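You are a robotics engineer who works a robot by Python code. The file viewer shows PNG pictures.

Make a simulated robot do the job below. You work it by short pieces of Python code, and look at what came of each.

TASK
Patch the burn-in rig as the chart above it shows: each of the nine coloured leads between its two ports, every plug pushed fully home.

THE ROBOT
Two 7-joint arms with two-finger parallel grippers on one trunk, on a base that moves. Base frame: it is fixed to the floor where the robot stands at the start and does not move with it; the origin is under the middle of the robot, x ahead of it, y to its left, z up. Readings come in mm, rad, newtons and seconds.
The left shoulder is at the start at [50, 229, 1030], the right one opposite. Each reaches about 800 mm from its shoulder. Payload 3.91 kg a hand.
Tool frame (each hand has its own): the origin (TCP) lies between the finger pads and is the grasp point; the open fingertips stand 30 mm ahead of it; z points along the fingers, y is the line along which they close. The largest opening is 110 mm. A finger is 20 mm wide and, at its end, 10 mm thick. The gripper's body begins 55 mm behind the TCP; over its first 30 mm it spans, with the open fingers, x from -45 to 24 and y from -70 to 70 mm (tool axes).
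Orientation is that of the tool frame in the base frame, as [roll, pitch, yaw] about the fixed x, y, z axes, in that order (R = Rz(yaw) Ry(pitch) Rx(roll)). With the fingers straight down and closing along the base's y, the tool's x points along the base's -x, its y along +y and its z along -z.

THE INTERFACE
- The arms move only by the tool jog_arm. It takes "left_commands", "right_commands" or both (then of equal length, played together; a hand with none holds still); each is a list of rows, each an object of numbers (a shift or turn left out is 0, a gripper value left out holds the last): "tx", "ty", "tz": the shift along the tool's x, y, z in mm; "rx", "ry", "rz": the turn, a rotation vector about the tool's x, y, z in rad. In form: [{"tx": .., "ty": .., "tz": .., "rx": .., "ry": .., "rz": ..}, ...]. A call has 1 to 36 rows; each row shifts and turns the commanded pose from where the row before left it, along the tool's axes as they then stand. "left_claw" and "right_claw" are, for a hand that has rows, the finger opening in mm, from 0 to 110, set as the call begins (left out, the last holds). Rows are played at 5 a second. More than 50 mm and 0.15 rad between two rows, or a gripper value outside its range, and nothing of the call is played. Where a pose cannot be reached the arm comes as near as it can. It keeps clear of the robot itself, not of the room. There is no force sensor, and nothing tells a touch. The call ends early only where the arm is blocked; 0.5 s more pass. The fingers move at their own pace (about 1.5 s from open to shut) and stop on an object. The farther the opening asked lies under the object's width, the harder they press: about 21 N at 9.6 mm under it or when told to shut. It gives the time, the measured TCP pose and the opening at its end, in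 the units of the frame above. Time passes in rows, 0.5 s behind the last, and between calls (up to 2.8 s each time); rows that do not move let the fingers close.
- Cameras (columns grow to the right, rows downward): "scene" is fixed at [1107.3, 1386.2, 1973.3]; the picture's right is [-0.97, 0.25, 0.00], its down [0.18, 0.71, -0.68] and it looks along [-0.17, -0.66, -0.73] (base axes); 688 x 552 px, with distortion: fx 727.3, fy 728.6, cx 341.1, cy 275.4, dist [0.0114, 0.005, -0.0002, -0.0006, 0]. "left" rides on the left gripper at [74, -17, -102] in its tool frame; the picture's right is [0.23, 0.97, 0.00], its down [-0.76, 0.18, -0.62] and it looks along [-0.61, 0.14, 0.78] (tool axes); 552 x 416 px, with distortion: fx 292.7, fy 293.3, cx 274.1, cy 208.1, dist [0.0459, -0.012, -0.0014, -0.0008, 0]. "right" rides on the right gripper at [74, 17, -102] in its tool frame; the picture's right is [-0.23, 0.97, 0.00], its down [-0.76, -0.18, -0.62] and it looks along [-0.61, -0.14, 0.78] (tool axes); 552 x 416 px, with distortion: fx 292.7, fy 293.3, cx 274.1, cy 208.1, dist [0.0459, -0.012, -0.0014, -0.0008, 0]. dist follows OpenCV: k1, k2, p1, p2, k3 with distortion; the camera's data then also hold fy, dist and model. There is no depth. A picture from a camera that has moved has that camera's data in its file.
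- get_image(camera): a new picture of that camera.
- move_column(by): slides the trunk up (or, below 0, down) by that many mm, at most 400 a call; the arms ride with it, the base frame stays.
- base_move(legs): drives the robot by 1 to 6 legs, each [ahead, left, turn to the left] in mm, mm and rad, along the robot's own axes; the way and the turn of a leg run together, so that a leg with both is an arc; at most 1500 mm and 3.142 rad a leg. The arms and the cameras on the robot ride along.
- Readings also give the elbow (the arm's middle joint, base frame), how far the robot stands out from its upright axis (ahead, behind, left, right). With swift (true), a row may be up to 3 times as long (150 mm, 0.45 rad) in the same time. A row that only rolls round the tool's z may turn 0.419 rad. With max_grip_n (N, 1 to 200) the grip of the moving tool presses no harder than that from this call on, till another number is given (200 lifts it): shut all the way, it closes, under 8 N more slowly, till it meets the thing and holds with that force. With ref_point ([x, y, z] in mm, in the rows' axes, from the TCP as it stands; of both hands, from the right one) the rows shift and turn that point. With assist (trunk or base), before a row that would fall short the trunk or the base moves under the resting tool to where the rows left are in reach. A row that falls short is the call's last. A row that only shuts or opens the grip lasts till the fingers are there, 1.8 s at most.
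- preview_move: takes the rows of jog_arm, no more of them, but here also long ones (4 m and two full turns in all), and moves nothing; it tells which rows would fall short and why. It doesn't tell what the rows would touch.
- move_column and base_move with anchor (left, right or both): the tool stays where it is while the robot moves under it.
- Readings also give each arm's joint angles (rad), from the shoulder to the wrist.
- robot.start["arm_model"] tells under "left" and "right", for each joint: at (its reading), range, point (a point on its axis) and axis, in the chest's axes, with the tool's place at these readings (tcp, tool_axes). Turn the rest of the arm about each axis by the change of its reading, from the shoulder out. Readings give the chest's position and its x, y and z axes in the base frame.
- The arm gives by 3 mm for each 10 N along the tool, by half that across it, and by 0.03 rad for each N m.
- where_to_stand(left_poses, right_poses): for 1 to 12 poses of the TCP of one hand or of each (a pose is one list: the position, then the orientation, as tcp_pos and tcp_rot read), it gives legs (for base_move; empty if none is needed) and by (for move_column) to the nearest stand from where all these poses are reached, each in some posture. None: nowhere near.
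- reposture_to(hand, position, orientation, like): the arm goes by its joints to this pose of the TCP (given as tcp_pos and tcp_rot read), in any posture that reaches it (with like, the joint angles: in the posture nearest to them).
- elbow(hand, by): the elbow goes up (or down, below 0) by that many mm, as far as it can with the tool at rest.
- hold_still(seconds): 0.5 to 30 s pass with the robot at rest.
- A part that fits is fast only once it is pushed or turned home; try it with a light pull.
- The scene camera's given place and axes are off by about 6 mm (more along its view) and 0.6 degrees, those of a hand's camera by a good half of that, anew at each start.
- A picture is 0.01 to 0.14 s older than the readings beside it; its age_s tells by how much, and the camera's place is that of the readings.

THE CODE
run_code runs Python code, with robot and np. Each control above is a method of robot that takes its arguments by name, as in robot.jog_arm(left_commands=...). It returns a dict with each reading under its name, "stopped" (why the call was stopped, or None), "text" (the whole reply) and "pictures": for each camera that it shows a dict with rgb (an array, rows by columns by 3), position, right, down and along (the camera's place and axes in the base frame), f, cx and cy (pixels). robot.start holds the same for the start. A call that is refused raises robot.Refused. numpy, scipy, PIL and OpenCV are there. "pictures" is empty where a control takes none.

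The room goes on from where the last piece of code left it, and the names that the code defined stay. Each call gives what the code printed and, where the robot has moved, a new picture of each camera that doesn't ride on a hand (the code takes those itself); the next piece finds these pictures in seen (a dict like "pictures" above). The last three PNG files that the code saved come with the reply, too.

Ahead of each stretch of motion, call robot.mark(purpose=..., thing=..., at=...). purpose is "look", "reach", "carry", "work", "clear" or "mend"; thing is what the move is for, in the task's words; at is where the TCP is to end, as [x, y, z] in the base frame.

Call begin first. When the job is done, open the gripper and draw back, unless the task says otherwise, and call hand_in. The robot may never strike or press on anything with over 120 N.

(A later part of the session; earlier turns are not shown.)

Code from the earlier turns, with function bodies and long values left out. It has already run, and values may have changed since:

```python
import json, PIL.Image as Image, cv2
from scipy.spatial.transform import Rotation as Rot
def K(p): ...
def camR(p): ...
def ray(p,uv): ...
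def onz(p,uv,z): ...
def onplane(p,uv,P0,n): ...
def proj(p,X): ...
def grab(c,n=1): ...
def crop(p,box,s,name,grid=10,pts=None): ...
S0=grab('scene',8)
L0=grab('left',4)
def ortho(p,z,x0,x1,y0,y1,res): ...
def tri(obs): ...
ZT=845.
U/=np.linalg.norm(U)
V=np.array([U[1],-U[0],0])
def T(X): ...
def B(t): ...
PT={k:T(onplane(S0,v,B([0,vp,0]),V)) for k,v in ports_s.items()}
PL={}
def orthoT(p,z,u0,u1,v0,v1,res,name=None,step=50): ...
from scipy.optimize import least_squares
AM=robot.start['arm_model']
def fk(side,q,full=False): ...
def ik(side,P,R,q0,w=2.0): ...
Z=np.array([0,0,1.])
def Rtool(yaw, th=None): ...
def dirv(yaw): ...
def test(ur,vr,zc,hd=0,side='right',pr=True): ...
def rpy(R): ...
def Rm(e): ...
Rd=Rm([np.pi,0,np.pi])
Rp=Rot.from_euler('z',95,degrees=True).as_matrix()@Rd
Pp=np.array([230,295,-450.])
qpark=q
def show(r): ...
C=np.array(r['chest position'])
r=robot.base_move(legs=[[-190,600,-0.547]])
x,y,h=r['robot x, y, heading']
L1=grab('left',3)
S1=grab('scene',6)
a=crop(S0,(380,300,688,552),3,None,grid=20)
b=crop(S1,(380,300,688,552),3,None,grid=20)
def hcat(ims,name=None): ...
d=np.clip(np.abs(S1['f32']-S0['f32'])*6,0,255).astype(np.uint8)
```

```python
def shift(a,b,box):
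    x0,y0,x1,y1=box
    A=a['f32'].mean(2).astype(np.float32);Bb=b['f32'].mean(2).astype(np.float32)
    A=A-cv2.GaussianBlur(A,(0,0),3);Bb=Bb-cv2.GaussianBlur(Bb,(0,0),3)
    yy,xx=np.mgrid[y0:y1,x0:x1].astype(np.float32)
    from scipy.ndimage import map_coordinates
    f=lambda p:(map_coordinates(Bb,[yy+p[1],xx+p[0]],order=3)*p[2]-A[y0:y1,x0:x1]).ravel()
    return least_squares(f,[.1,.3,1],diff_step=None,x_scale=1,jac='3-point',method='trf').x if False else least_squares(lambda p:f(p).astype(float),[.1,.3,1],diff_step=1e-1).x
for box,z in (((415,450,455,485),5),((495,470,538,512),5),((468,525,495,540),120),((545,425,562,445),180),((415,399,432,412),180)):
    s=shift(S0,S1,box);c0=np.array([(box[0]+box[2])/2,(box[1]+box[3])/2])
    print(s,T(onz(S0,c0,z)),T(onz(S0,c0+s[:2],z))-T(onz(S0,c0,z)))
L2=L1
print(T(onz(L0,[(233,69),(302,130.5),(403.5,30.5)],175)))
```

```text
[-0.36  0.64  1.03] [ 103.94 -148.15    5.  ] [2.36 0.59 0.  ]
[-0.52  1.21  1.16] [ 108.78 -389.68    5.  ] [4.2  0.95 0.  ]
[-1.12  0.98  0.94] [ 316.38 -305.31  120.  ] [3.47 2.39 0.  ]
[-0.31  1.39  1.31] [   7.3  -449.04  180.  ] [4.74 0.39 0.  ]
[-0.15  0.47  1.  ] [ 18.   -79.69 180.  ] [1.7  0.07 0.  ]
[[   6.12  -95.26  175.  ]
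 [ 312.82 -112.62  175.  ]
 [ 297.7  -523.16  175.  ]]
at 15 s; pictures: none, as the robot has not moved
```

```python
HV=np.arctan2(V[1],V[0])
def leg(p0,p1):
    dx,dy=p1[0]-p0[0],p1[1]-p0[1];dh=p1[2]-p0[2];a=p0[2]+dh/2
    k=1 if abs(dh)<1e-6 else (dh/2)/np.sin(dh/2)
    return [float(k*(dx*np.cos(a)+dy*np.sin(a))),float(k*(-dx*np.sin(a)+dy*np.cos(a))),float(dh)]
def bp(u,v,h): X=B([u,v,0]);return [X[0],X[1],HV+h]
p0=r['robot x, y, heading'];p1=bp(-170,-860,0);p2=bp(520,-870,0)
robot.mark(purpose="reach",thing="burn-in rig",at=list(B([528,-455,1210])))
r=robot.base_move(legs=[leg(p0,p1),leg(p1,p2)]);show(r)
x,y,h=r['robot x, y, heading'];print(T([x,y,0]),h-HV)
L2=grab('left',3);R2=grab('right',3)
hcat([orthoT(L2,0,200,1300,-1400,200,1.6,None,step=100),orthoT(R2,0,-100,1300,-1000,600,1.6,None,step=100)],'a.png')
crop(L2,(0,0,552,300),3,'b.png',grid=20);crop(R2,(0,0,552,300),3,'c.png',grid=20)
```

```text
{'stopped': "stopped in leg 2: the robot was blocked (the scanner: something stands in an arm's way); the commanded pose is now the measured one", 't': 26.4, 'left_tcp_pos': [496.5, 1225.4, 722.4], 'left_tcp_rot': [3.139, -0.002, -2.049], 'left_width': 110.2, 'left_joint angles': [-0.471, 0.202, 0.122, 2.157, 0.239, -1.698, 1.669], 'left_elbow': [241.5, 1385.9, 891.4], 'right_tcp_pos': [501.1, 886.4, 1210.4], 'right_tcp_rot': [-3.142, -0.002, 2.577], 'right_width': 110.1, 'right_joint angles': [1.887, 0.143, -1.241, 1.401, -1.299, 1.979, -1.775], 'right_elbow': [298.2, 705.6, 1275.0], 'trunk travel left (down, up)': [-394.0, 109.0], 'robot x, y, heading': [144.2, 1100.3, -0.563], 'stands out': [461.0, 295.0, 347.0, 320.0], 'chest position': [145.0, 1100.6, 1172.6], 'chest axes': [[0.8449, -0.5349, 0.0], [0.5349, 0.8449, 0.0], [0.0, 0.0, 1.0]], 'stopped in leg 2': "the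 robot was blocked (the scanner: something stands in an arm's way); the commanded pose is now the measured one"}
[ 458.78 -862.48    0.  ] -0.015770952869340826
at 26 s; pictures: scene, a.png, b.png, c.png
```

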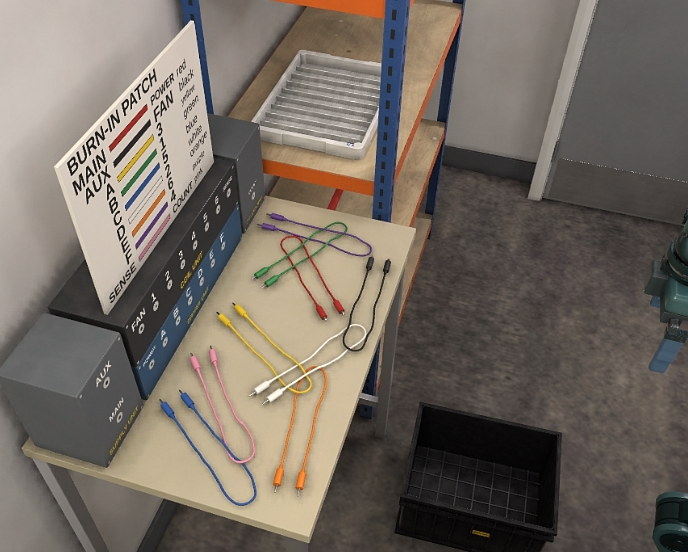

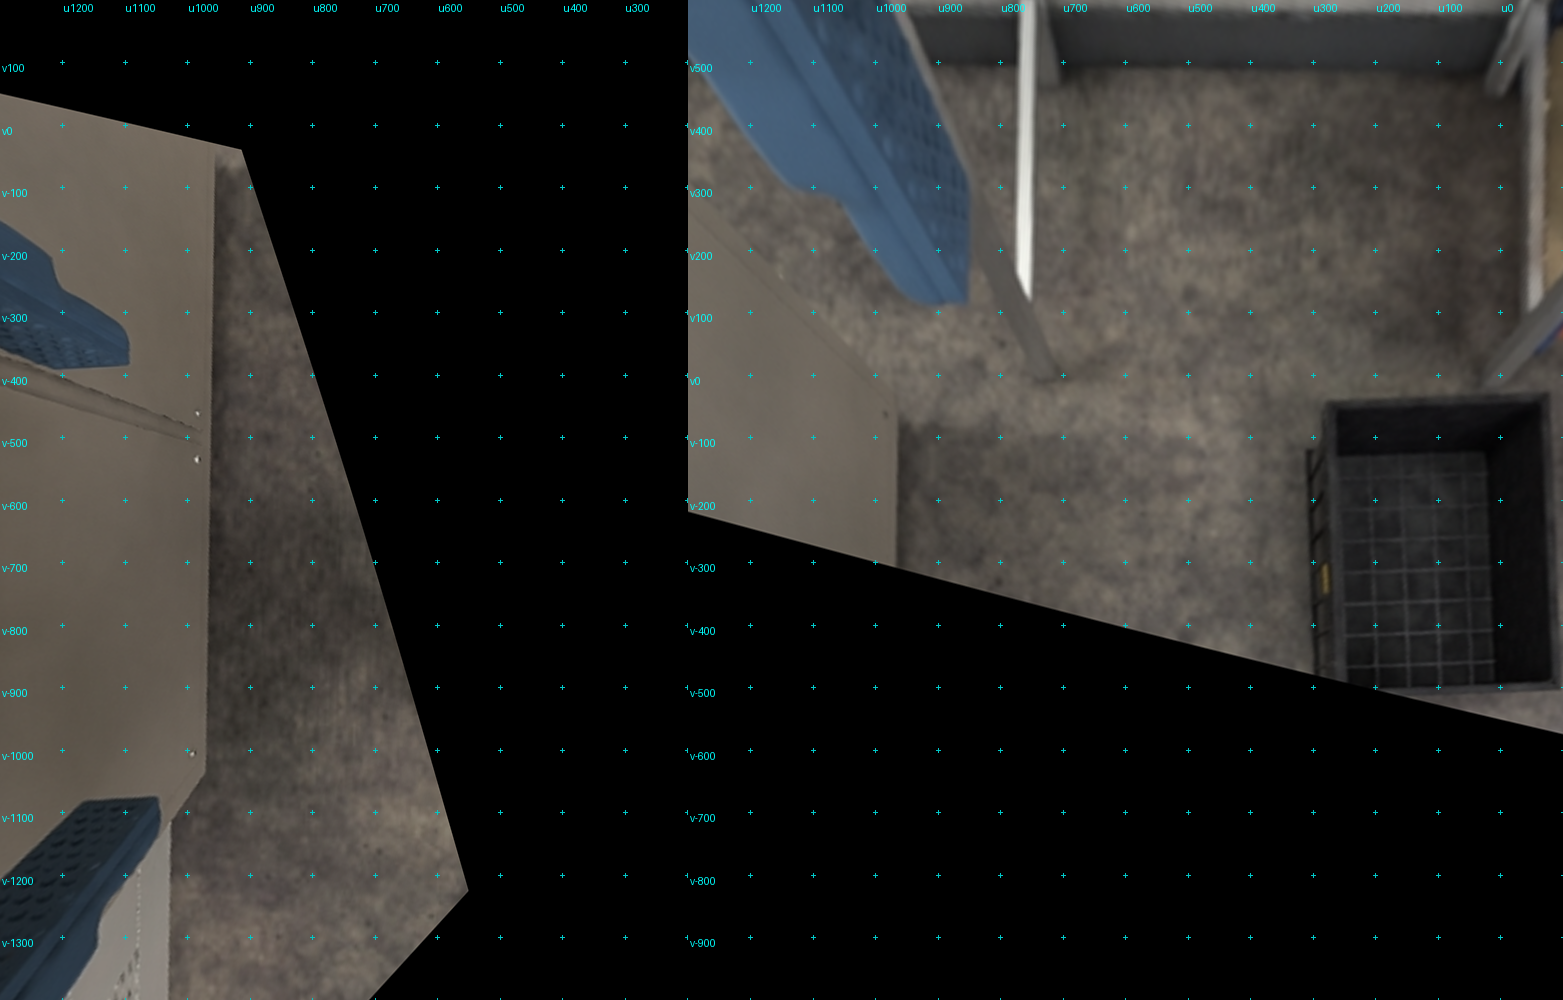

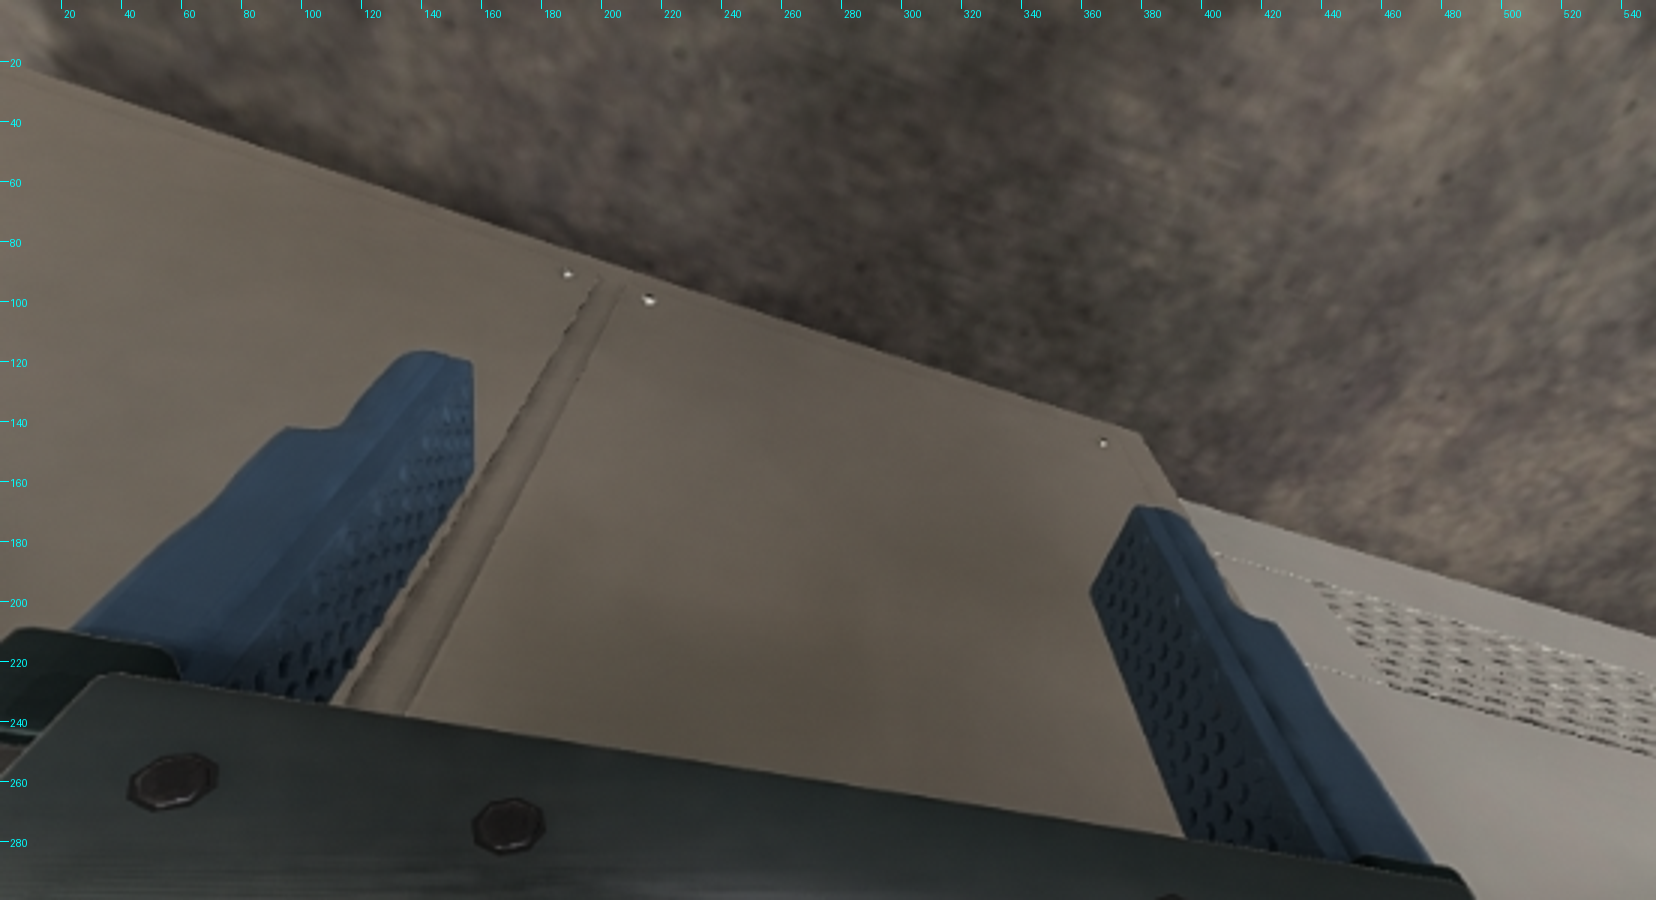

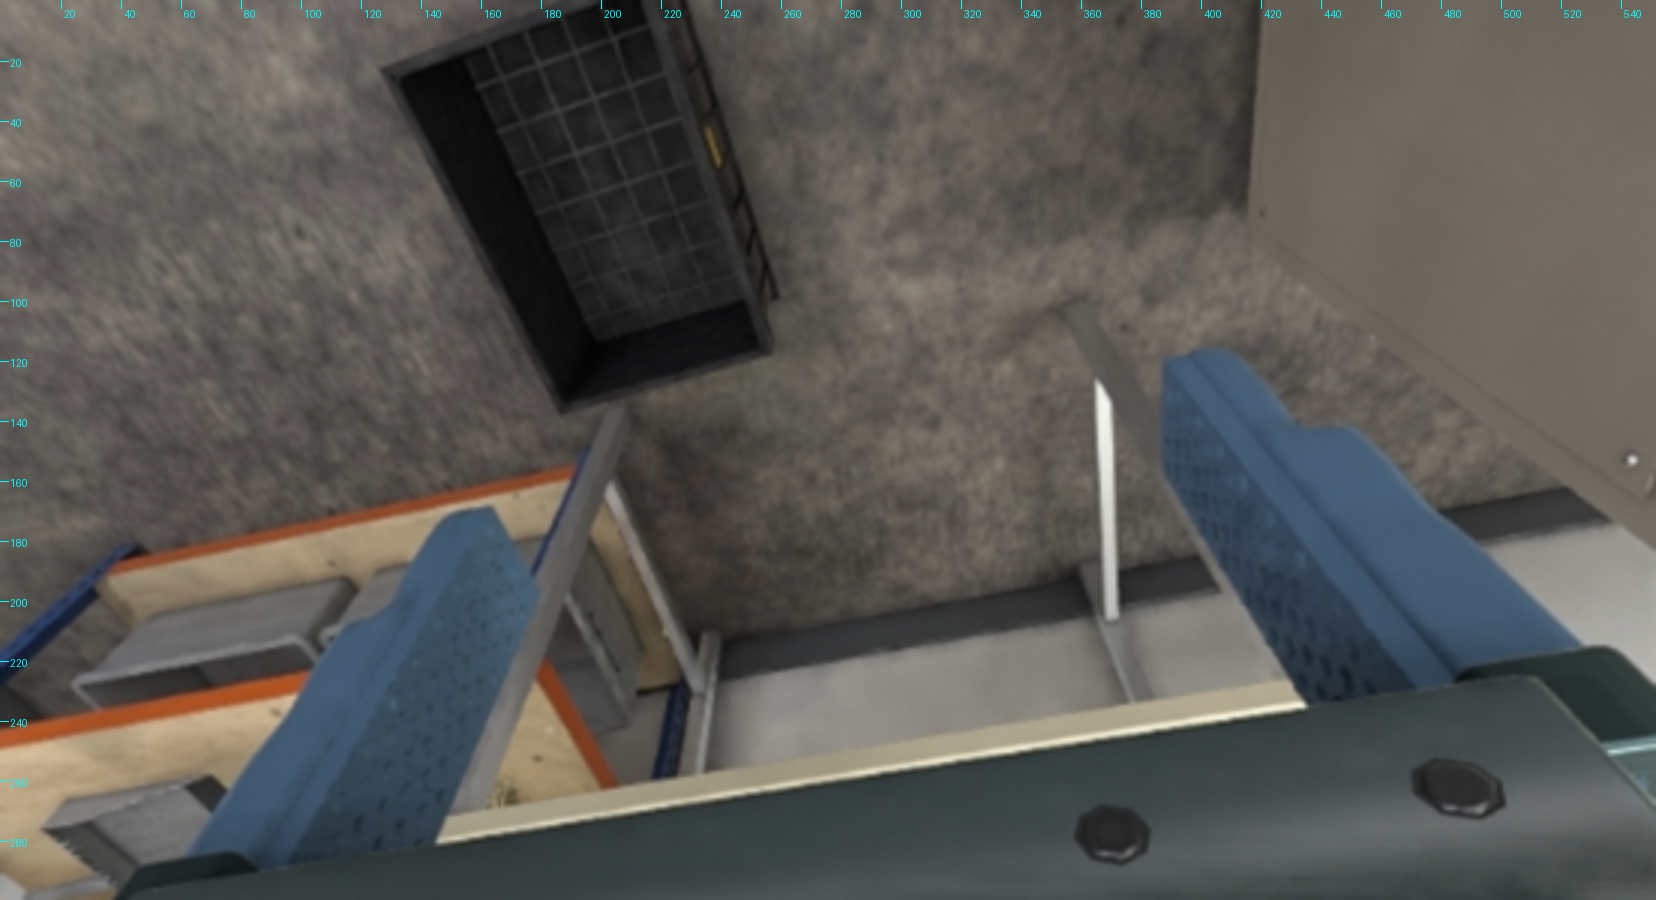

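```python
for a,b in (((477.5,164.3),(188.7,91)),((493.5,154.7),(215.7,99.5))):
    X,e=tri([(L0,a),(L2,b)]);print(T(X),e)
print('cams',T(L2['position']),T(R2['position']),T(L0['position']))
for u in (900,920,940):
    print(u,T(onplane(L2,[(10,23),(380,144),(367,147),(392,165)],B([u,0,0]),U)),T(onplane(R2,[(415,75),(420,70),(543,152.5),(551,183)],B([u,0,0]),U)),T(onplane(L0,[(410,195),(551,108)],B([u,0,0]),U)))
print('crate',T(onz(R2,[(127,23),(187,137),(257,117)],175)),T(onz(R2,[(258.5,99),(228,0)],0)))
print('leg',T(onz(R2,[(353,103),(361,101),(203,137)],0)))
print('table edge',T(onz(R2,[(145,281),(434,235)],ZT)))
```

```text
[ 925.81 -490.96  152.03] [array([-0.5,  1. ]), array([ 1.8, -0.5])]
[ 927.15 -550.37  150.61] [array([-0.6,  0.9]), array([ 1.6, -0.4])]
cams [ 677.19 -605.49  826.3 ] [ 480.44 -519.81 1310.9 ] [ -69.26 -358.42 1180.7 ]
900 [[ 900.   -163.15  168.73]
 [ 900.   -932.12  201.22]
 [ 900.   -887.76  241.34]
 [ 900.   -928.77  298.27]] [[ 900.   -112.9   174.71]
 [ 900.   -140.14  216.64]
 [ 900.   -138.22  808.08]
 [ 900.    -95.2   847.2 ]] [[ 900.   -231.34  120.37]
 [ 900.   -765.9   127.11]]
920 [[ 920.   -123.45  109.7 ]
 [ 920.   -961.43  145.12]
 [ 920.   -913.09  188.84]
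 [ 920.   -957.78  250.87]] [[ 920.    -93.5   120.55]
 [ 920.   -122.04  164.48]
 [ 920.   -120.03  784.12]
 [ 920.    -74.96  825.1 ]] [[ 920.   -228.72   98.5 ]
 [ 920.   -774.3   105.37]]
940 [[ 940.    -83.74   50.68]
 [ 940.   -990.75   89.01]
 [ 940.   -938.43  136.33]
 [ 940.   -986.8   203.48]] [[ 940.    -74.1    66.39]
 [ 940.   -103.95  112.31]
 [ 940.   -101.84  760.15]
 [ 940.    -54.72  803.  ]] [[ 940.   -226.1    76.62]
 [ 940.   -782.71   83.63]]
crate [[ -16.8  -503.2   175.  ]
 [   1.97  -95.58  175.  ]
 [ 306.07 -107.4   175.  ]] [[ 308.07 -119.13    0.  ]
 [ 297.68 -478.15    0.  ]]
leg [[708.33   0.29   0.  ]
 [742.91   0.35   0.  ]
 [  2.   -12.28   0.  ]]
table edge [[ 20.22 -14.04 845.  ]
 [707.58  -4.85 845.  ]]
at 26 s; pictures: none, as the robot has not moved
```

```python
ST=r
def pose(side,r=None):
    r=r or ST
    return np.array(r[side+'_tcp_pos']),Rm(r[side+'_tcp_rot'])
def row(P0,R0,P1,R1):
    t=R0.T@(P1-P0);w=Rot.from_matrix(R0.T@R1).as_rotvec()
    return dict(tx=float(t[0]),ty=float(t[1]),tz=float(t[2]),rx=float(w[0]),ry=float(w[1]),rz=float(w[2]))
C=np.array(ST['chest position']);Rc=np.array(ST['chest axes']).T
P0,R0_=pose('left')
for tgt in ([230,150,-700],[100,300,-760],[0,260,-760],[-200,240,-720],[-200,120,-720],[260,50,-660],[300,200,-700]):
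    P1=C+Rc@np.array(tgt);Pm=C+Rc@np.array([tgt[0],340,tgt[2]+20])
    try:
        o=robot.preview_move(left_commands=[row(P0,R0_,Pm,R0_),row(Pm,R0_,P1,R0_)]);print(tgt,o['text'])
    except robot.Refused as e: print(tgt,'refused',e)
Image.fromarray(R2['rgb']).save('a.png')
```

```text
[230, 150, -700] left hand would fall short: row 2 (row 2: the arm would meet the robot's body; short by 81.0 mm and 0.0 rad; no clear posture reaches the last pose from here; it does with the base -71.0 mm ahead and -71.0 to the left; with assist the robot looks for a place from which the rows are in reach)
[100, 300, -760] left hand would fall short: row 2 (row 2: the arm would meet the robot's body; short by 15.0 mm and 0.0 rad; no clear posture reaches the last pose from here; it does with the base -100.0 mm ahead and 0.0 to the left and the trunk moved by -150.0; with assist the robot looks for a place from which the rows are in reach)
[0, 260, -760] left hand would fall short: row 2 (row 2: the arm would meet the robot's body; short by 50.0 mm and 0.0 rad; no clear posture reaches the last pose from here; it does with the base -71.0 mm ahead and -71.0 to the left and the trunk moved by -150.0; with assist the robot looks for a place from which the rows are in reach)
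[-200, 240, -720] left hand would fall short: row 2 (row 2: the arm would meet the robot's body; short by 31.0 mm and 0.0 rad; no clear posture reaches the last pose from here; it does with the base -71.0 mm ahead and -71.0 to the left; with assist the robot looks for a place from which the rows are in reach)
[-200, 120, -720] left hand would fall short: row 2 (row 2: the arm would meet the robot's body; short by 150.0 mm and 0.0 rad; no clear posture reaches the last pose from here; it does with the base 0.0 mm ahead and -200.0 to the left and the trunk moved by -150.0; with assist the robot looks for a place from which the rows are in reach)
[260, 50, -660] left hand would fall short: row 2 (row 2: the arm would meet the robot's body; short by 169.0 mm and 0.0 rad; no clear posture reaches the last pose from here; it does with the base -71.0 mm ahead and -71.0 to the left; with assist the robot looks for a place from which the rows are in reach)
[300, 200, -700] every row is in reach
at 26 s; pictures: scene, a.png
```

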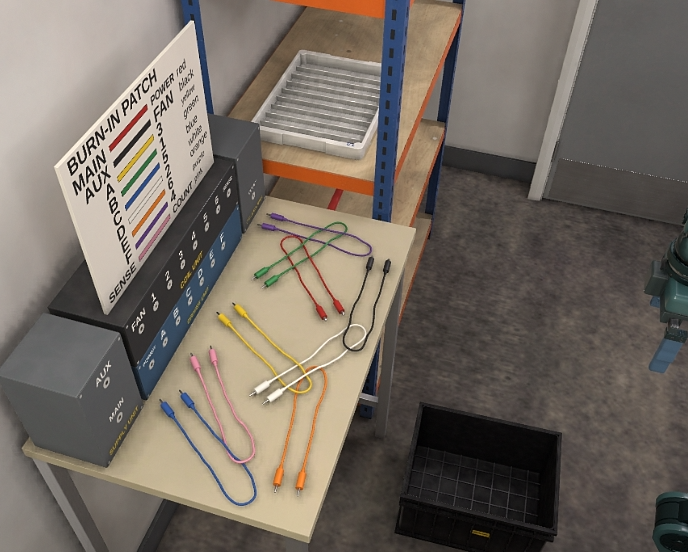

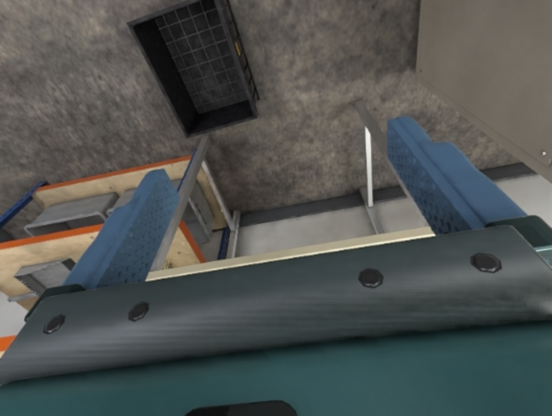

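```python
import re
def probe(way,Rl=None):
    P,R=pose('left');rows=[]
    for w in way:
        P1=C+Rc@np.array(w,float);R1=R if Rl is None else Rc@Rl
        rows.append(row(P,R,P1,R1));P,R=P1,R1
    t=robot.preview_move(left_commands=rows)['text']
    m=re.search(r'row (\d+): (.*?); short by ([\d.]+)',t)
    if not m: return 'ok'
    i=int(m.group(1))-1;a=np.array(way[i],float);b=np.array(way[i-1],float) if i else np.array([230,295,-450.])
    return i,m.group(2),a+(b-a)/np.linalg.norm(b-a)*float(m.group(3))
Rl=Rot.from_euler('z',-90,degrees=True).as_matrix()@Rd   # camera outwards
print(probe([[230,340,-500]],Rl))
for z in (-760,-680,-580):
    for x in (-200,-100,0,100,200,280):
        print(z,x,probe([[230,380,-520],[x,380,z+20],[x,300,z],[x,0,z]],None))
for z in (-680,-580,-480):
    for y in (0,100):
        print(z,y,probe([[380,300,z+40],[400,y,z+40],[100,y,z]],None))
```

```text
(0, "the arm would meet the robot's body", array([ 230.  ,  319.26, -476.96]))
-760 -200 (1, 'the arm is stretched', array([-184.87,  380.  , -732.26]))
-760 -100 (3, "the arm would meet the robot's body", array([-100.,  304., -760.]))
-760 0 (2, "the arm would meet the robot's body", array([   0.  ,  308.73, -757.82]))
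-760 100 (2, "the arm would meet the robot's body", array([ 100.  ,  314.55, -756.36]))
-760 200 (3, "the arm would meet the robot's body", array([ 200.,  293., -760.]))
-760 280 (1, 'the arm is stretched', array([ 278.89,  380.  , -735.12]))
-680 -200 (3, "the arm would meet the robot's body", array([-200.,  220., -680.]))
-680 -100 (3, "the arm would meet the robot's body", array([-100.,  298., -680.]))
-680 0 (3, "the arm would meet the robot's body", array([   0.,  297., -680.]))
-680 100 (3, "the arm would meet the robot's body", array([ 100.,  296., -680.]))
-680 200 (3, "the arm would meet the robot's body", array([ 200.,  235., -680.]))
-680 280 (3, "the arm would meet the robot's body", array([ 280.,  224., -680.]))
-580 -200 (3, "the arm would meet the robot's body", array([-200.,  287., -580.]))
-580 -100 (3, "the arm would meet the robot's body", array([-100.,  296., -580.]))
-580 0 (3, "the arm would meet the robot's body", array([   0.,  297., -580.]))
-580 100 (3, "the arm would meet the robot's body", array([ 100.,  297., -580.]))
-580 200 (3, "the arm would meet the robot's body", array([ 200.,  227., -580.]))
-580 280 (3, "the arm would meet the robot's body", array([ 280.,  216., -580.]))
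-680 0 (1, 'joint 4 at its end (1 is at the shoulder)', array([ 399.6 ,    5.99, -640.  ]))
-680 100 (2, "the arm would meet the robot's body", array([ 291.31,  100.  , -654.49]))
-580 0 (2, "the arm would meet the robot's body", array([ 236.79,    0.  , -561.76]))
-580 100 (2, "the arm would meet the robot's body", array([ 235.8 ,  100.  , -561.89]))
-480 0 (2, "the arm would meet the robot's body", array([ 234.81,    0.  , -462.03]))
-480 100 (2, "the arm would meet the robot's body", array([ 239.76,  100.  , -461.36]))
at 26 s; pictures: scene
```

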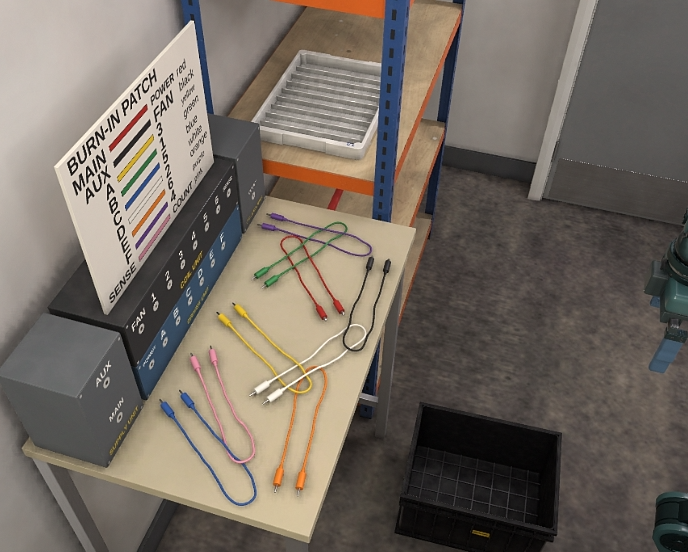

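```python
def swivel(side,q):
    p,r,pts=fk(side,q,True);s,e,w=pts[1],pts[3],pts[5];a=(w-s)/np.linalg.norm(w-s)
    d=(e-s)-a*((e-s)@a);dn=-Z-a*(-Z@a);dn/=np.linalg.norm(dn);o=np.cross(a,dn)*(-1 if side=='right' else 1)
    return np.arctan2(d@o,d@dn)
def iks(side,P,R,q0,sw,ws=30):
    rg=np.array(AM[side]['range']);lo=rg[:,0]+.03;hi=rg[:,1]-.03
    def f(q):
        p,r=fk(side,q);return np.r_[p-P,300*Rot.from_matrix(r@R.T).as_rotvec(),ws*(swivel(side,q)-sw)]
    s=least_squares(f,np.clip(q0,lo+1e-3,hi-1e-3),bounds=(lo,hi),max_nfev=80)
    return s.x,np.linalg.norm(s.fun[:6])
print(np.degrees(swivel('right',np.array(ST['right_joint angles']))),np.degrees(swivel('left',np.array(robot.start['left_joint angles']))))
def test(ur,vr,zc,hd,sw):
    C=B([ur,vr,zc]);f=dirv(hd);Rc=np.array([f,np.cross(Z,f),Z]).T
    for k,(a,y) in list(PL.items())[::2]+[(k,(PT[k],0)) for k in ('AUX','MAIN','POWER','C','F','COUNT','SENSE','p3')]:
        P=B(a)-30.7*dirv(y)+24.3*Z
        q,e=iks('right',Rc.T@(P-C),Rc.T@Rtool(y),np.array([.6,.8,-.5,1.5,.9,-1.3,-y*.7]),sw)
        p,r,pts=fk('right',q,True)
        print(k,round(e,1),q,'wd',round(np.linalg.norm(pts[5]-pts[1])),'elbow',T(Rc@pts[3]+C).round())
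test(615,-300,1200,np.radians(20),np.radians(65))
```

```text
85.14548385043616 107.15180393659219
purple1 0.0 [-0.25  1.05  0.48  1.16  1.19 -0.94 -0.26] wd 532 elbow [ 153.  -99. 1054.]
green1 0.0 [-0.12  1.04  0.29  1.28  1.58 -1.28 -1.16] wd 513 elbow [ 163.  -81. 1048.]
red1 0.0 [-0.13  1.    0.2   1.54  1.55 -1.89 -2.01] wd 466 elbow [ 169.  -87. 1036.]
black1 4.2 [ 2.51  2.52 -2.54  2.17  0.21 -1.83  1.63] wd 321 elbow [ 194. -235.  992.]
yellow1 0.0 [ 0.39  0.92 -0.56  1.8   0.38 -1.51  1.38] wd 410 elbow [ 221.   -9. 1026.]
pink1 0.0 [ 0.86  0.63 -1.04  1.51  0.42 -1.77  1.83] wd 472 elbow [ 329.   75. 1037.]
blue1 0.0 [ 0.98  0.42 -1.19  1.37  0.42 -1.69  1.75] wd 498 elbow [ 399.   93. 1043.]
white1 0.0 [-0.13  0.96 -0.17  2.14  0.96 -1.05 -0.11] wd 328 elbow [ 179.  -92. 1018.]
orange1 0.0 [ 0.57  0.82 -0.97  2.04  1.19 -1.1  -0.47] wd 353 elbow [ 258.   22. 1019.]
AUX 0.0 [ 1.22  0.46 -1.1   1.49  0.64 -1.62  1.16] wd 475 elbow [ 395.  122. 1110.]
MAIN 0.0 [ 1.06  0.44 -1.15  1.42  0.52 -1.44  1.21] wd 489 elbow [ 395.  104. 1065.]
POWER 0.0 [ 0.86  0.74 -0.95  1.66  0.54 -1.4   1.08] wd 441 elbow [ 297.   71. 1053.]
C 0.0 [ 0.41  1.01 -0.42  1.75  0.66 -1.26  0.76] wd 422 elbow [ 204.   -6. 1049.]
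F 0.0 [-0.02  1.08  0.15  1.55  0.91 -1.09  0.29] wd 464 elbow [ 165.  -65. 1056.]
COUNT 0.0 [ 0.04  1.17  0.24  0.98  1.28 -0.99 -0.34] wd 557 elbow [ 155.  -54. 1085.]
SENSE 0.0 [-0.07  1.24  0.38  1.49  1.12 -1.22  0.15] wd 476 elbow [ 143.  -63. 1106.]
p3 0.0 [ 0.64  1.11 -0.44  1.82  0.84 -1.44  0.75] wd 405 elbow [ 194.   14. 1093.]
at 26 s; pictures: none, as the robot has not moved
```

```python
hd=ST['robot x, y, heading'][2]-HV
Pc=np.array([430,-140,0.]);Rt=Rtool(np.radians(50))
q,e=iks('right',Pc,Rc.T@Rt,np.array([.6,.8,-.5,1.5,.9,-1.3,-.3]),np.radians(65));print(q,e)
q0=np.array(ST['right_joint angles'])
for t in np.linspace(0,1,6):
    p,r_,pts=fk('right',q0+(q-q0)*t,True);print(T(C+Rc@p),T(C+Rc@pts[3]))
robot.mark(purpose="reach",thing="leads",at=list(C+Rc@Pc))
ST=robot.reposture_to(hand='right',position=list(C+Rc@Pc),orientation=list(rpy(Rt)),like=list(q));show(ST)
R3=grab('right',3);crop(R3,(0,0,552,330),3,'a.png',grid=20)
```

```text
[ 1.45  0.86 -0.86  2.06  1.61 -1.57  0.3 ] 2.7572544398672726e-13
[ 461.64 -445.91 1208.89] [ 199.23 -524.24 1274.98]
[ 546.87 -517.52 1282.97] [ 154.84 -524.23 1248.81]
[ 531.7  -496.63 1426.44] [ 111.96 -532.79 1222.37]
[ 455.23 -384.52 1453.76] [  71.53 -549.71 1197.5 ]
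[ 386.34 -333.82 1324.1 ] [  34.4  -574.35 1175.99]
[ 312.09 -434.42 1172.6 ] [   1.4  -605.64 1159.44]
{'stopped': None, 't': 31.4, 'left_tcp_pos': [496.6, 1225.4, 722.5], 'left_tcp_rot': [3.139, -0.002, -2.049], 'left_width': 110.2, 'left_joint angles': [-0.471, 0.206, 0.12, 2.157, 0.241, -1.698, 1.674], 'left_elbow': [244.8, 1389.0, 893.5], 'right_tcp_pos': [432.6, 751.7, 1173.1], 'right_tcp_rot': [-3.141, 0.61, -2.812], 'right_width': 110.1, 'right_joint angles': [1.536, 0.906, -0.974, 2.065, 1.656, -1.492, 0.29], 'right_elbow': [113.3, 573.7, 1176.1], 'trunk travel left (down, up)': [-394.0, 109.0], 'robot x, y, heading': [144.3, 1100.3, -0.563], 'stands out': [496.0, 295.0, 348.0, 533.0], 'chest position': [145.0, 1100.6, 1172.5], 'chest axes': [[0.8449, -0.5349, 0.0], [0.5349, 0.8449, 0.0], [0.0, 0.0, 1.0]]}
at 31 s; pictures: scene, a.png
```

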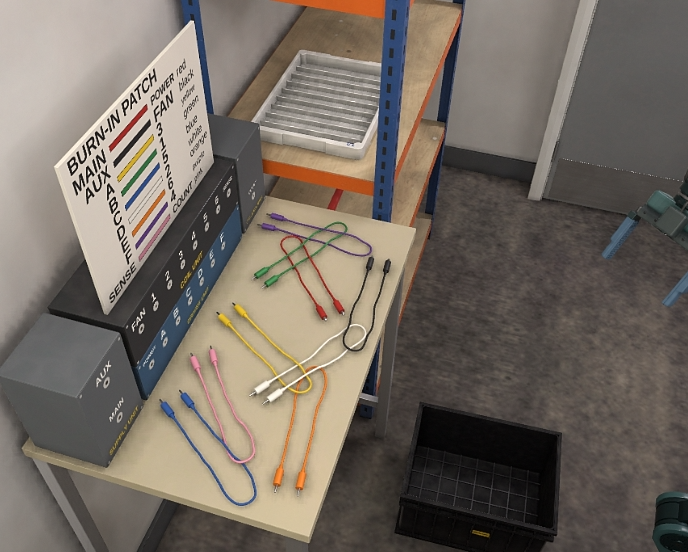

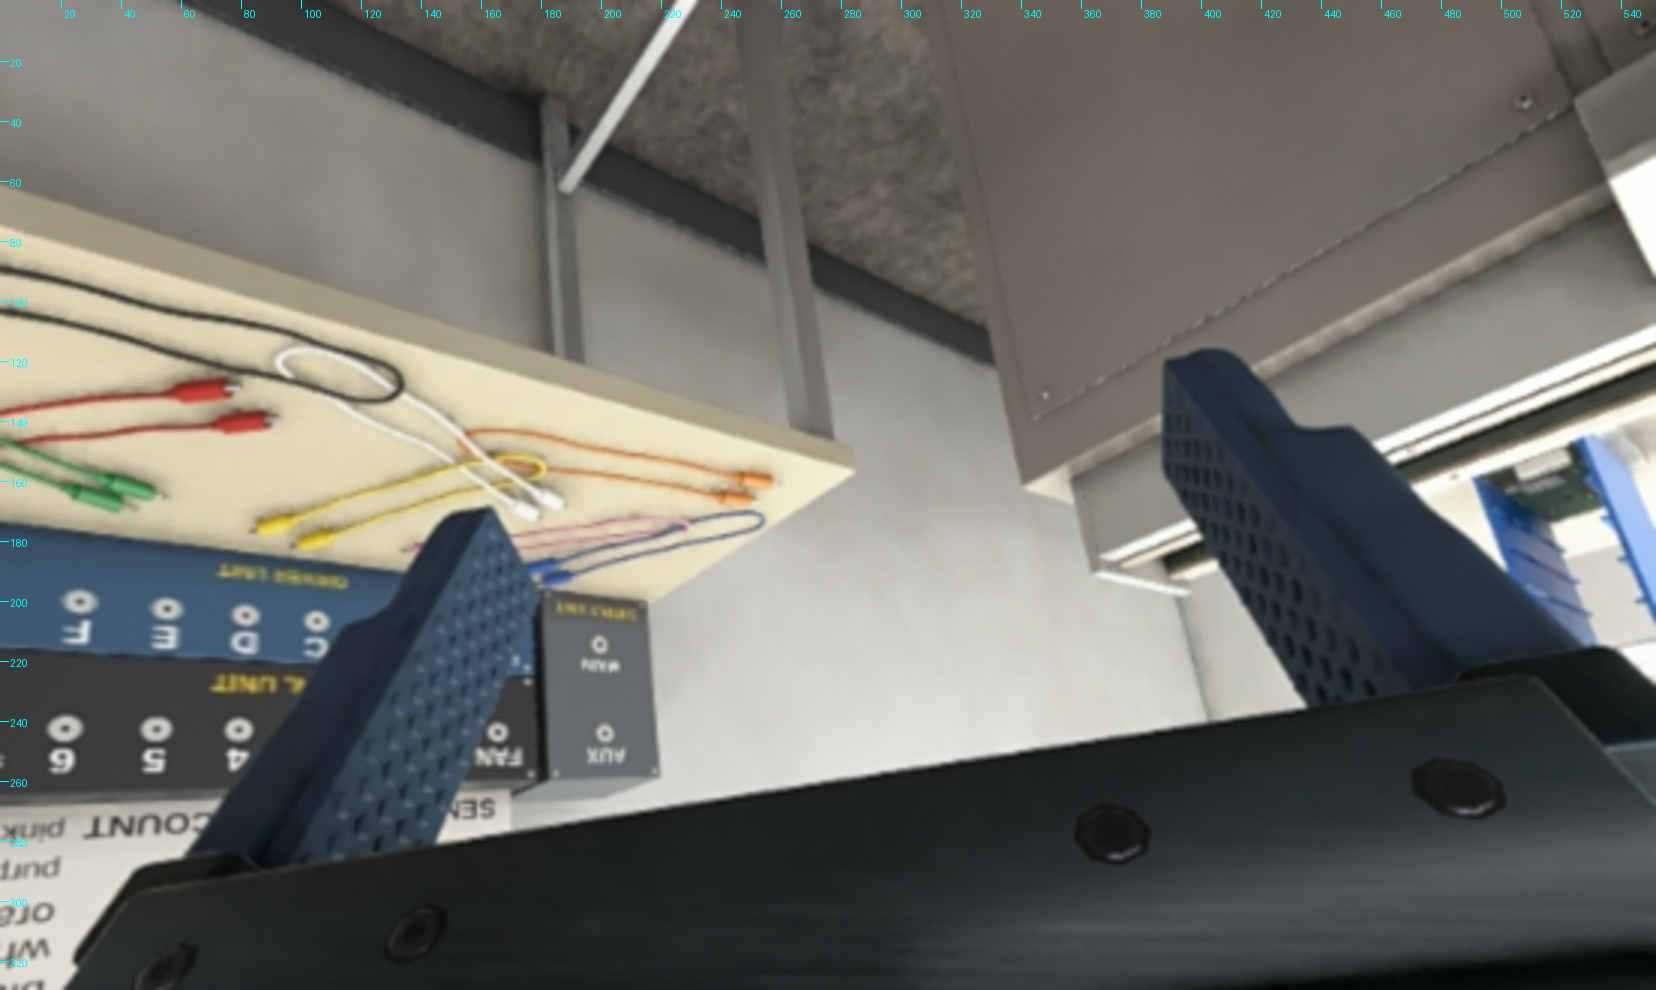

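```python
print(T(R3['position']))
X,e=tri([(R2,(543,152.5)),(R3,(348,131.3))]);print('screw',T(X),e)
crop(R3,(320,0,552,260),6,'a.png',grid=20)
for u in (930,):
    print(T(onplane(R3,[(348,131.3),(507,33),(547,7),(340,161),(536,62),(525,33)],B([u,0,0]),U)))
ztop=T(onplane(R3,(340,161),B([930,0,0]),U))[2]
print('conv base',T(onz(R3,[(357,158),(535,70)],ztop)))
for u in (850,880,900): print('box',u,T(onplane(R3,[(525,33),(536,60),(551,17),(551,92)],B([u,0,0]),U)))
for u in (965,): print('conv top',T(onplane(R3,[(365,190),(551,108)],B([u,0,0]),U)))
for z in (900,950): print('rack',z,T(onz(R3,[(492,159),(527,145)],z)))
```

```text
[ 232.59 -524.54 1213.9 ]
screw [ 925.04 -114.73  778.23] [array([-0.1,  0.4]), array([ 0.2, -0.2])]
[[ 930.   -111.12  775.35]
 [ 930.   -493.27  775.25]
 [ 930.   -553.37  773.01]
 [ 930.    -63.54  849.51]
 [ 930.   -512.23  861.28]
 [ 930.   -515.1   796.26]]
conv base [[ 964.54 -100.02  849.51]
 [ 982.13 -505.54  849.51]]
box 850 [[ 850.   -516.18  844.17]
 [ 850.   -514.58  898.51]
 [ 850.   -549.08  843.4 ]
 [ 850.   -514.55  960.48]]
box 880 [[ 880.   -515.77  826.2 ]
 [ 880.   -514.1   883.19]
 [ 880.   -550.28  825.4 ]
 [ 880.   -514.06  948.16]]
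box 900 [[ 900.   -515.5   814.23]
 [ 900.   -513.78  872.97]
 [ 900.   -551.07  813.39]
 [ 900.   -513.74  939.95]]
conv top [[ 965.   -101.39  952.11]
 [ 965.   -504.04  942.39]]
rack 900 [[1284.69 -341.18  900.  ]
 [1274.04 -424.67  900.  ]]
rack 950 [[1117.11 -370.39  950.  ]
 [1108.15 -440.58  950.  ]]
at 31 s; pictures: a.png
```

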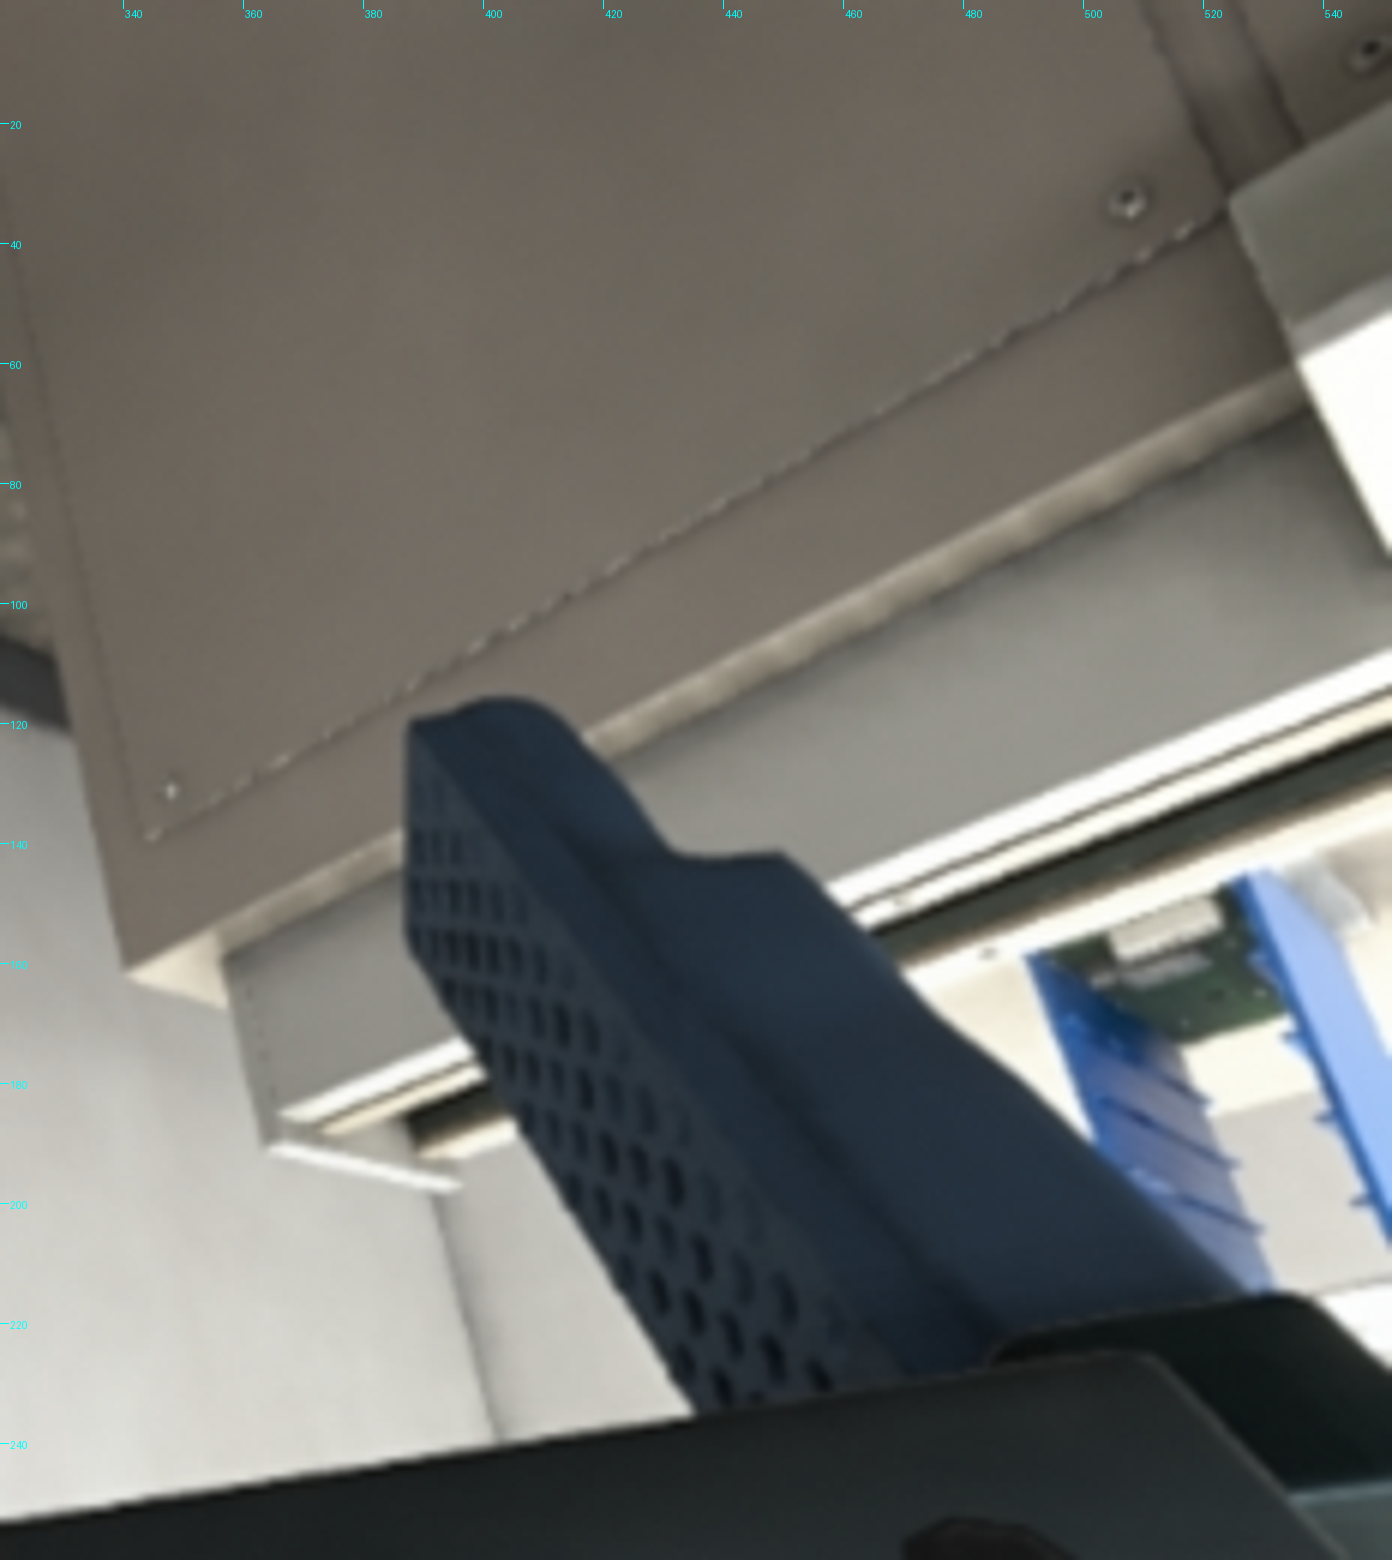

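```python
from scipy.spatial.transform import Slerp
CMD={}
def rows_for(P0,R0,way,step=40,astep=0.13):
    rows=[];P,R=P0,R0
    for w in way:
        P1,R1=np.array(w[0],float),w[1];st=w[2] if len(w)>2 else step
        ang=np.linalg.norm(Rot.from_matrix(R.T@R1).as_rotvec())
        n=max(1,int(np.ceil(max(np.linalg.norm(P1-P)/st,ang/astep)-1e-9)))
        rv=Rot.from_matrix(R.T@R1).as_rotvec();Pa,Ra=P,R
        for i in range(1,n+1):
            Pn=Pa+(P1-Pa)*i/n;Rn=Ra@Rot.from_rotvec(rv*i/n).as_matrix()
            rows.append(row(P,R,Pn,Rn));P,R=Pn,Rn
    return rows,P,R
def go(way,side='right',claw=None,step=45,astep=0.14,preview=False,**kw):
    global ST
    P0,R0=CMD.get(side) or pose(side)
    rows,P,R=rows_for(P0,R0,way,step,astep)
    if preview: return robot.preview_move(**{side+'_commands':rows})['text']
    a={side+'_commands':rows}
    if claw is not None: a[side+'_claw']=float(claw)
    ST=robot.jog_arm(**a,**kw)
    if ST['stopped'] or 'short' in ST['text']:
        print('!!',ST['text']);CMD[side]=None
    else: CMD[side]=(P,R)
    p,r_=pose(side)
    print('t',ST['t'],'tcp',T(p),'err',(T(p)-T(P)),'rot err',np.degrees(Rot.from_matrix(r_@R.T).as_rotvec()),'w',ST[side+'_width'],'q',ST[side+'_joint angles'])
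    return ST
CMD['right']=(C+Rc@Pc,Rt)
P1=C+Rc@np.array([520,-100,60.]);R1=Rtool(np.radians(92),np.radians(50))
print(go([(P1,R1)],preview=True))
robot.mark(purpose="look",thing="box on the cabinet beside the way",at=list(P1))
go([(P1,R1)])
R4=grab('right',3);crop(R4,(0,0,552,330),3,'a.png',grid=20);print(T(R4['position']))
```

```text
every row is in reach
t 33.1 tcp [ 350.94 -342.78 1232.1 ] err [ 0.4   0.97 -0.5 ] rot err [-0.01 -0.06  0.51] w 110.1 q [1.529, 0.532, -0.845, 1.285, 1.986, -1.628, -0.724]
[ 224.57 -354.54 1238.9 ]
at 33 s; pictures: scene, a.png
```

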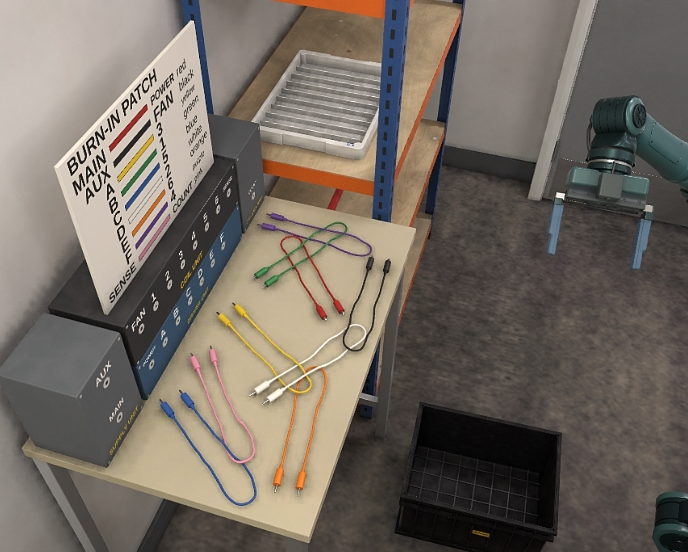

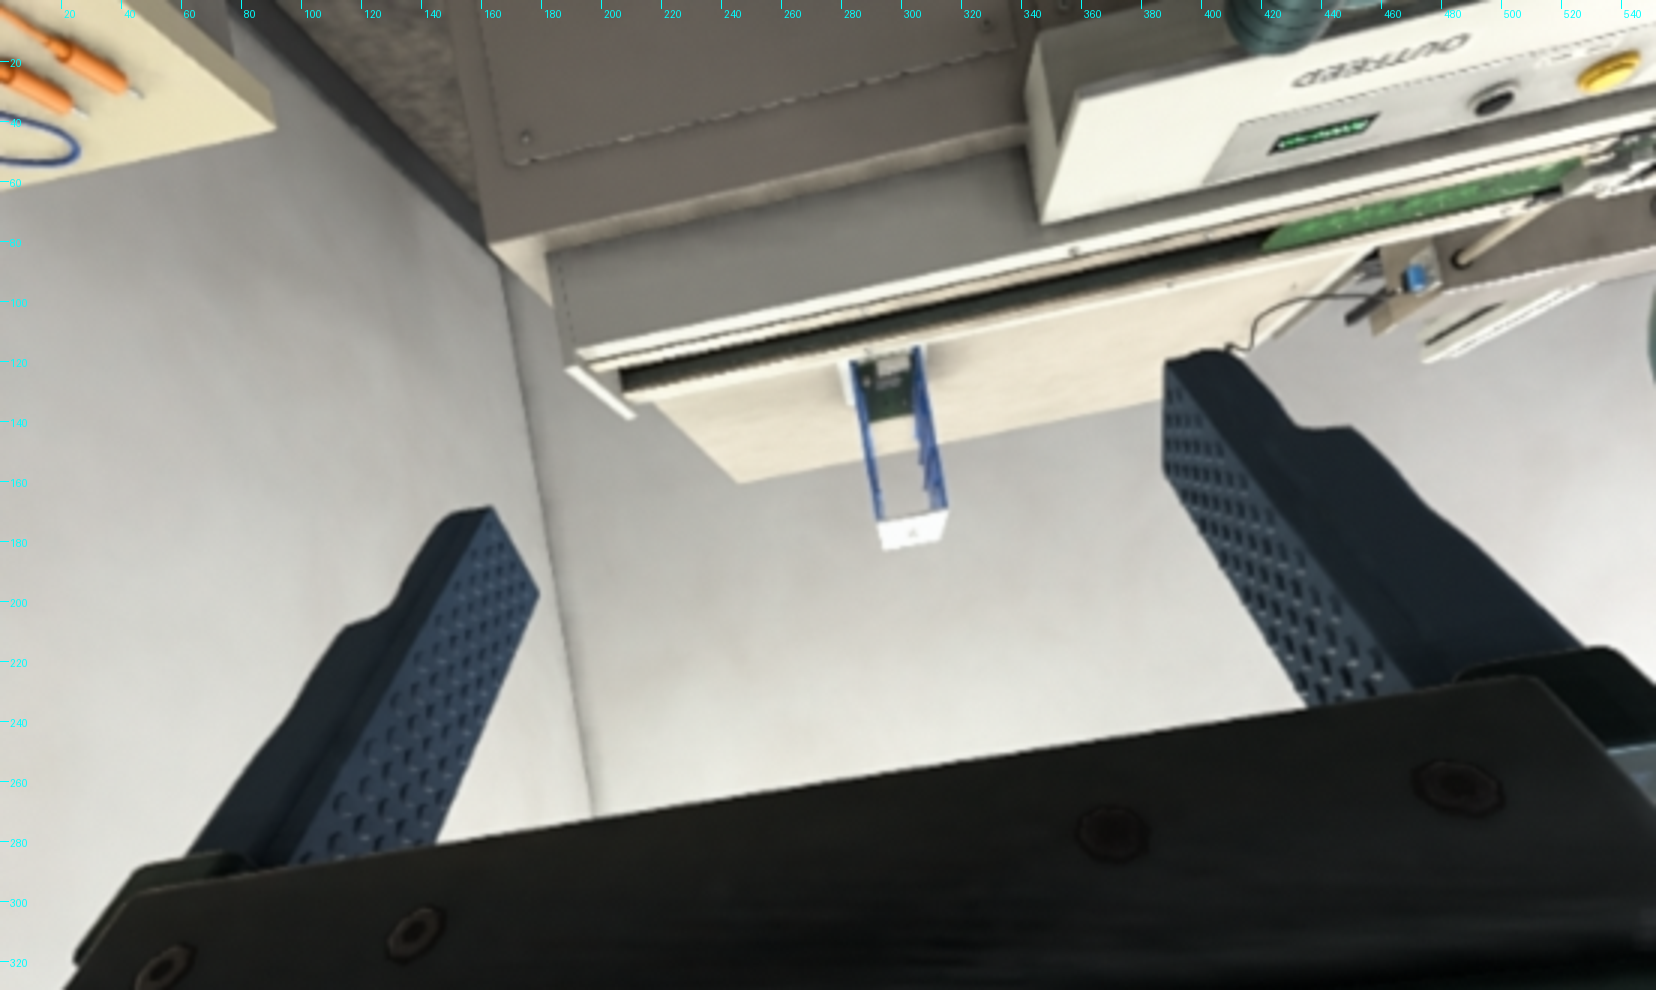

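```python
for a,b in (((536,60),(358.5,33)),((525,33),(345.5,13)),((340,161),(162,80.5)),((365,190),(188,122)),((492,159),(283,119)),((507,33),(328.5,8))):
    X,e=tri([(R3,a),(R4,b)]);print(T(X),e)
print(T(onplane(R4,[(347,73),(341,31),(358.5,33),(345.5,13)],B([0,-515,0]),V)))
crop(R4,(320,0,552,130),7,'a.png',grid=20)
```

```text
[ 803.79 -514.91  918.98] [array([-1.1, -1.5]), array([0.3, 1.6])]
[ 877.26 -515.71  826.91] [array([-0.3, -0.4]), array([0.1, 0.4])]
[939.28 -57.08 843.85] [array([-0.1, -0.2]), array([0.1, 0.3])]
[984.87 -89.36 943.42] [array([-0.3, -0.4]), array([0.2, 0.6])]
[1298.08 -337.07  888.96] [array([-1.5, -1.8]), array([0.7, 1.8])]
[ 931.61 -492.96  772.23] [array([-0.5, -0.7]), array([0.2, 0.8])]
[[ 959.46 -515.    917.34]
 [ 944.87 -515.    822.29]
 [ 804.29 -515.    915.49]
 [ 874.32 -515.    827.82]]
at 33 s; pictures: a.png
```

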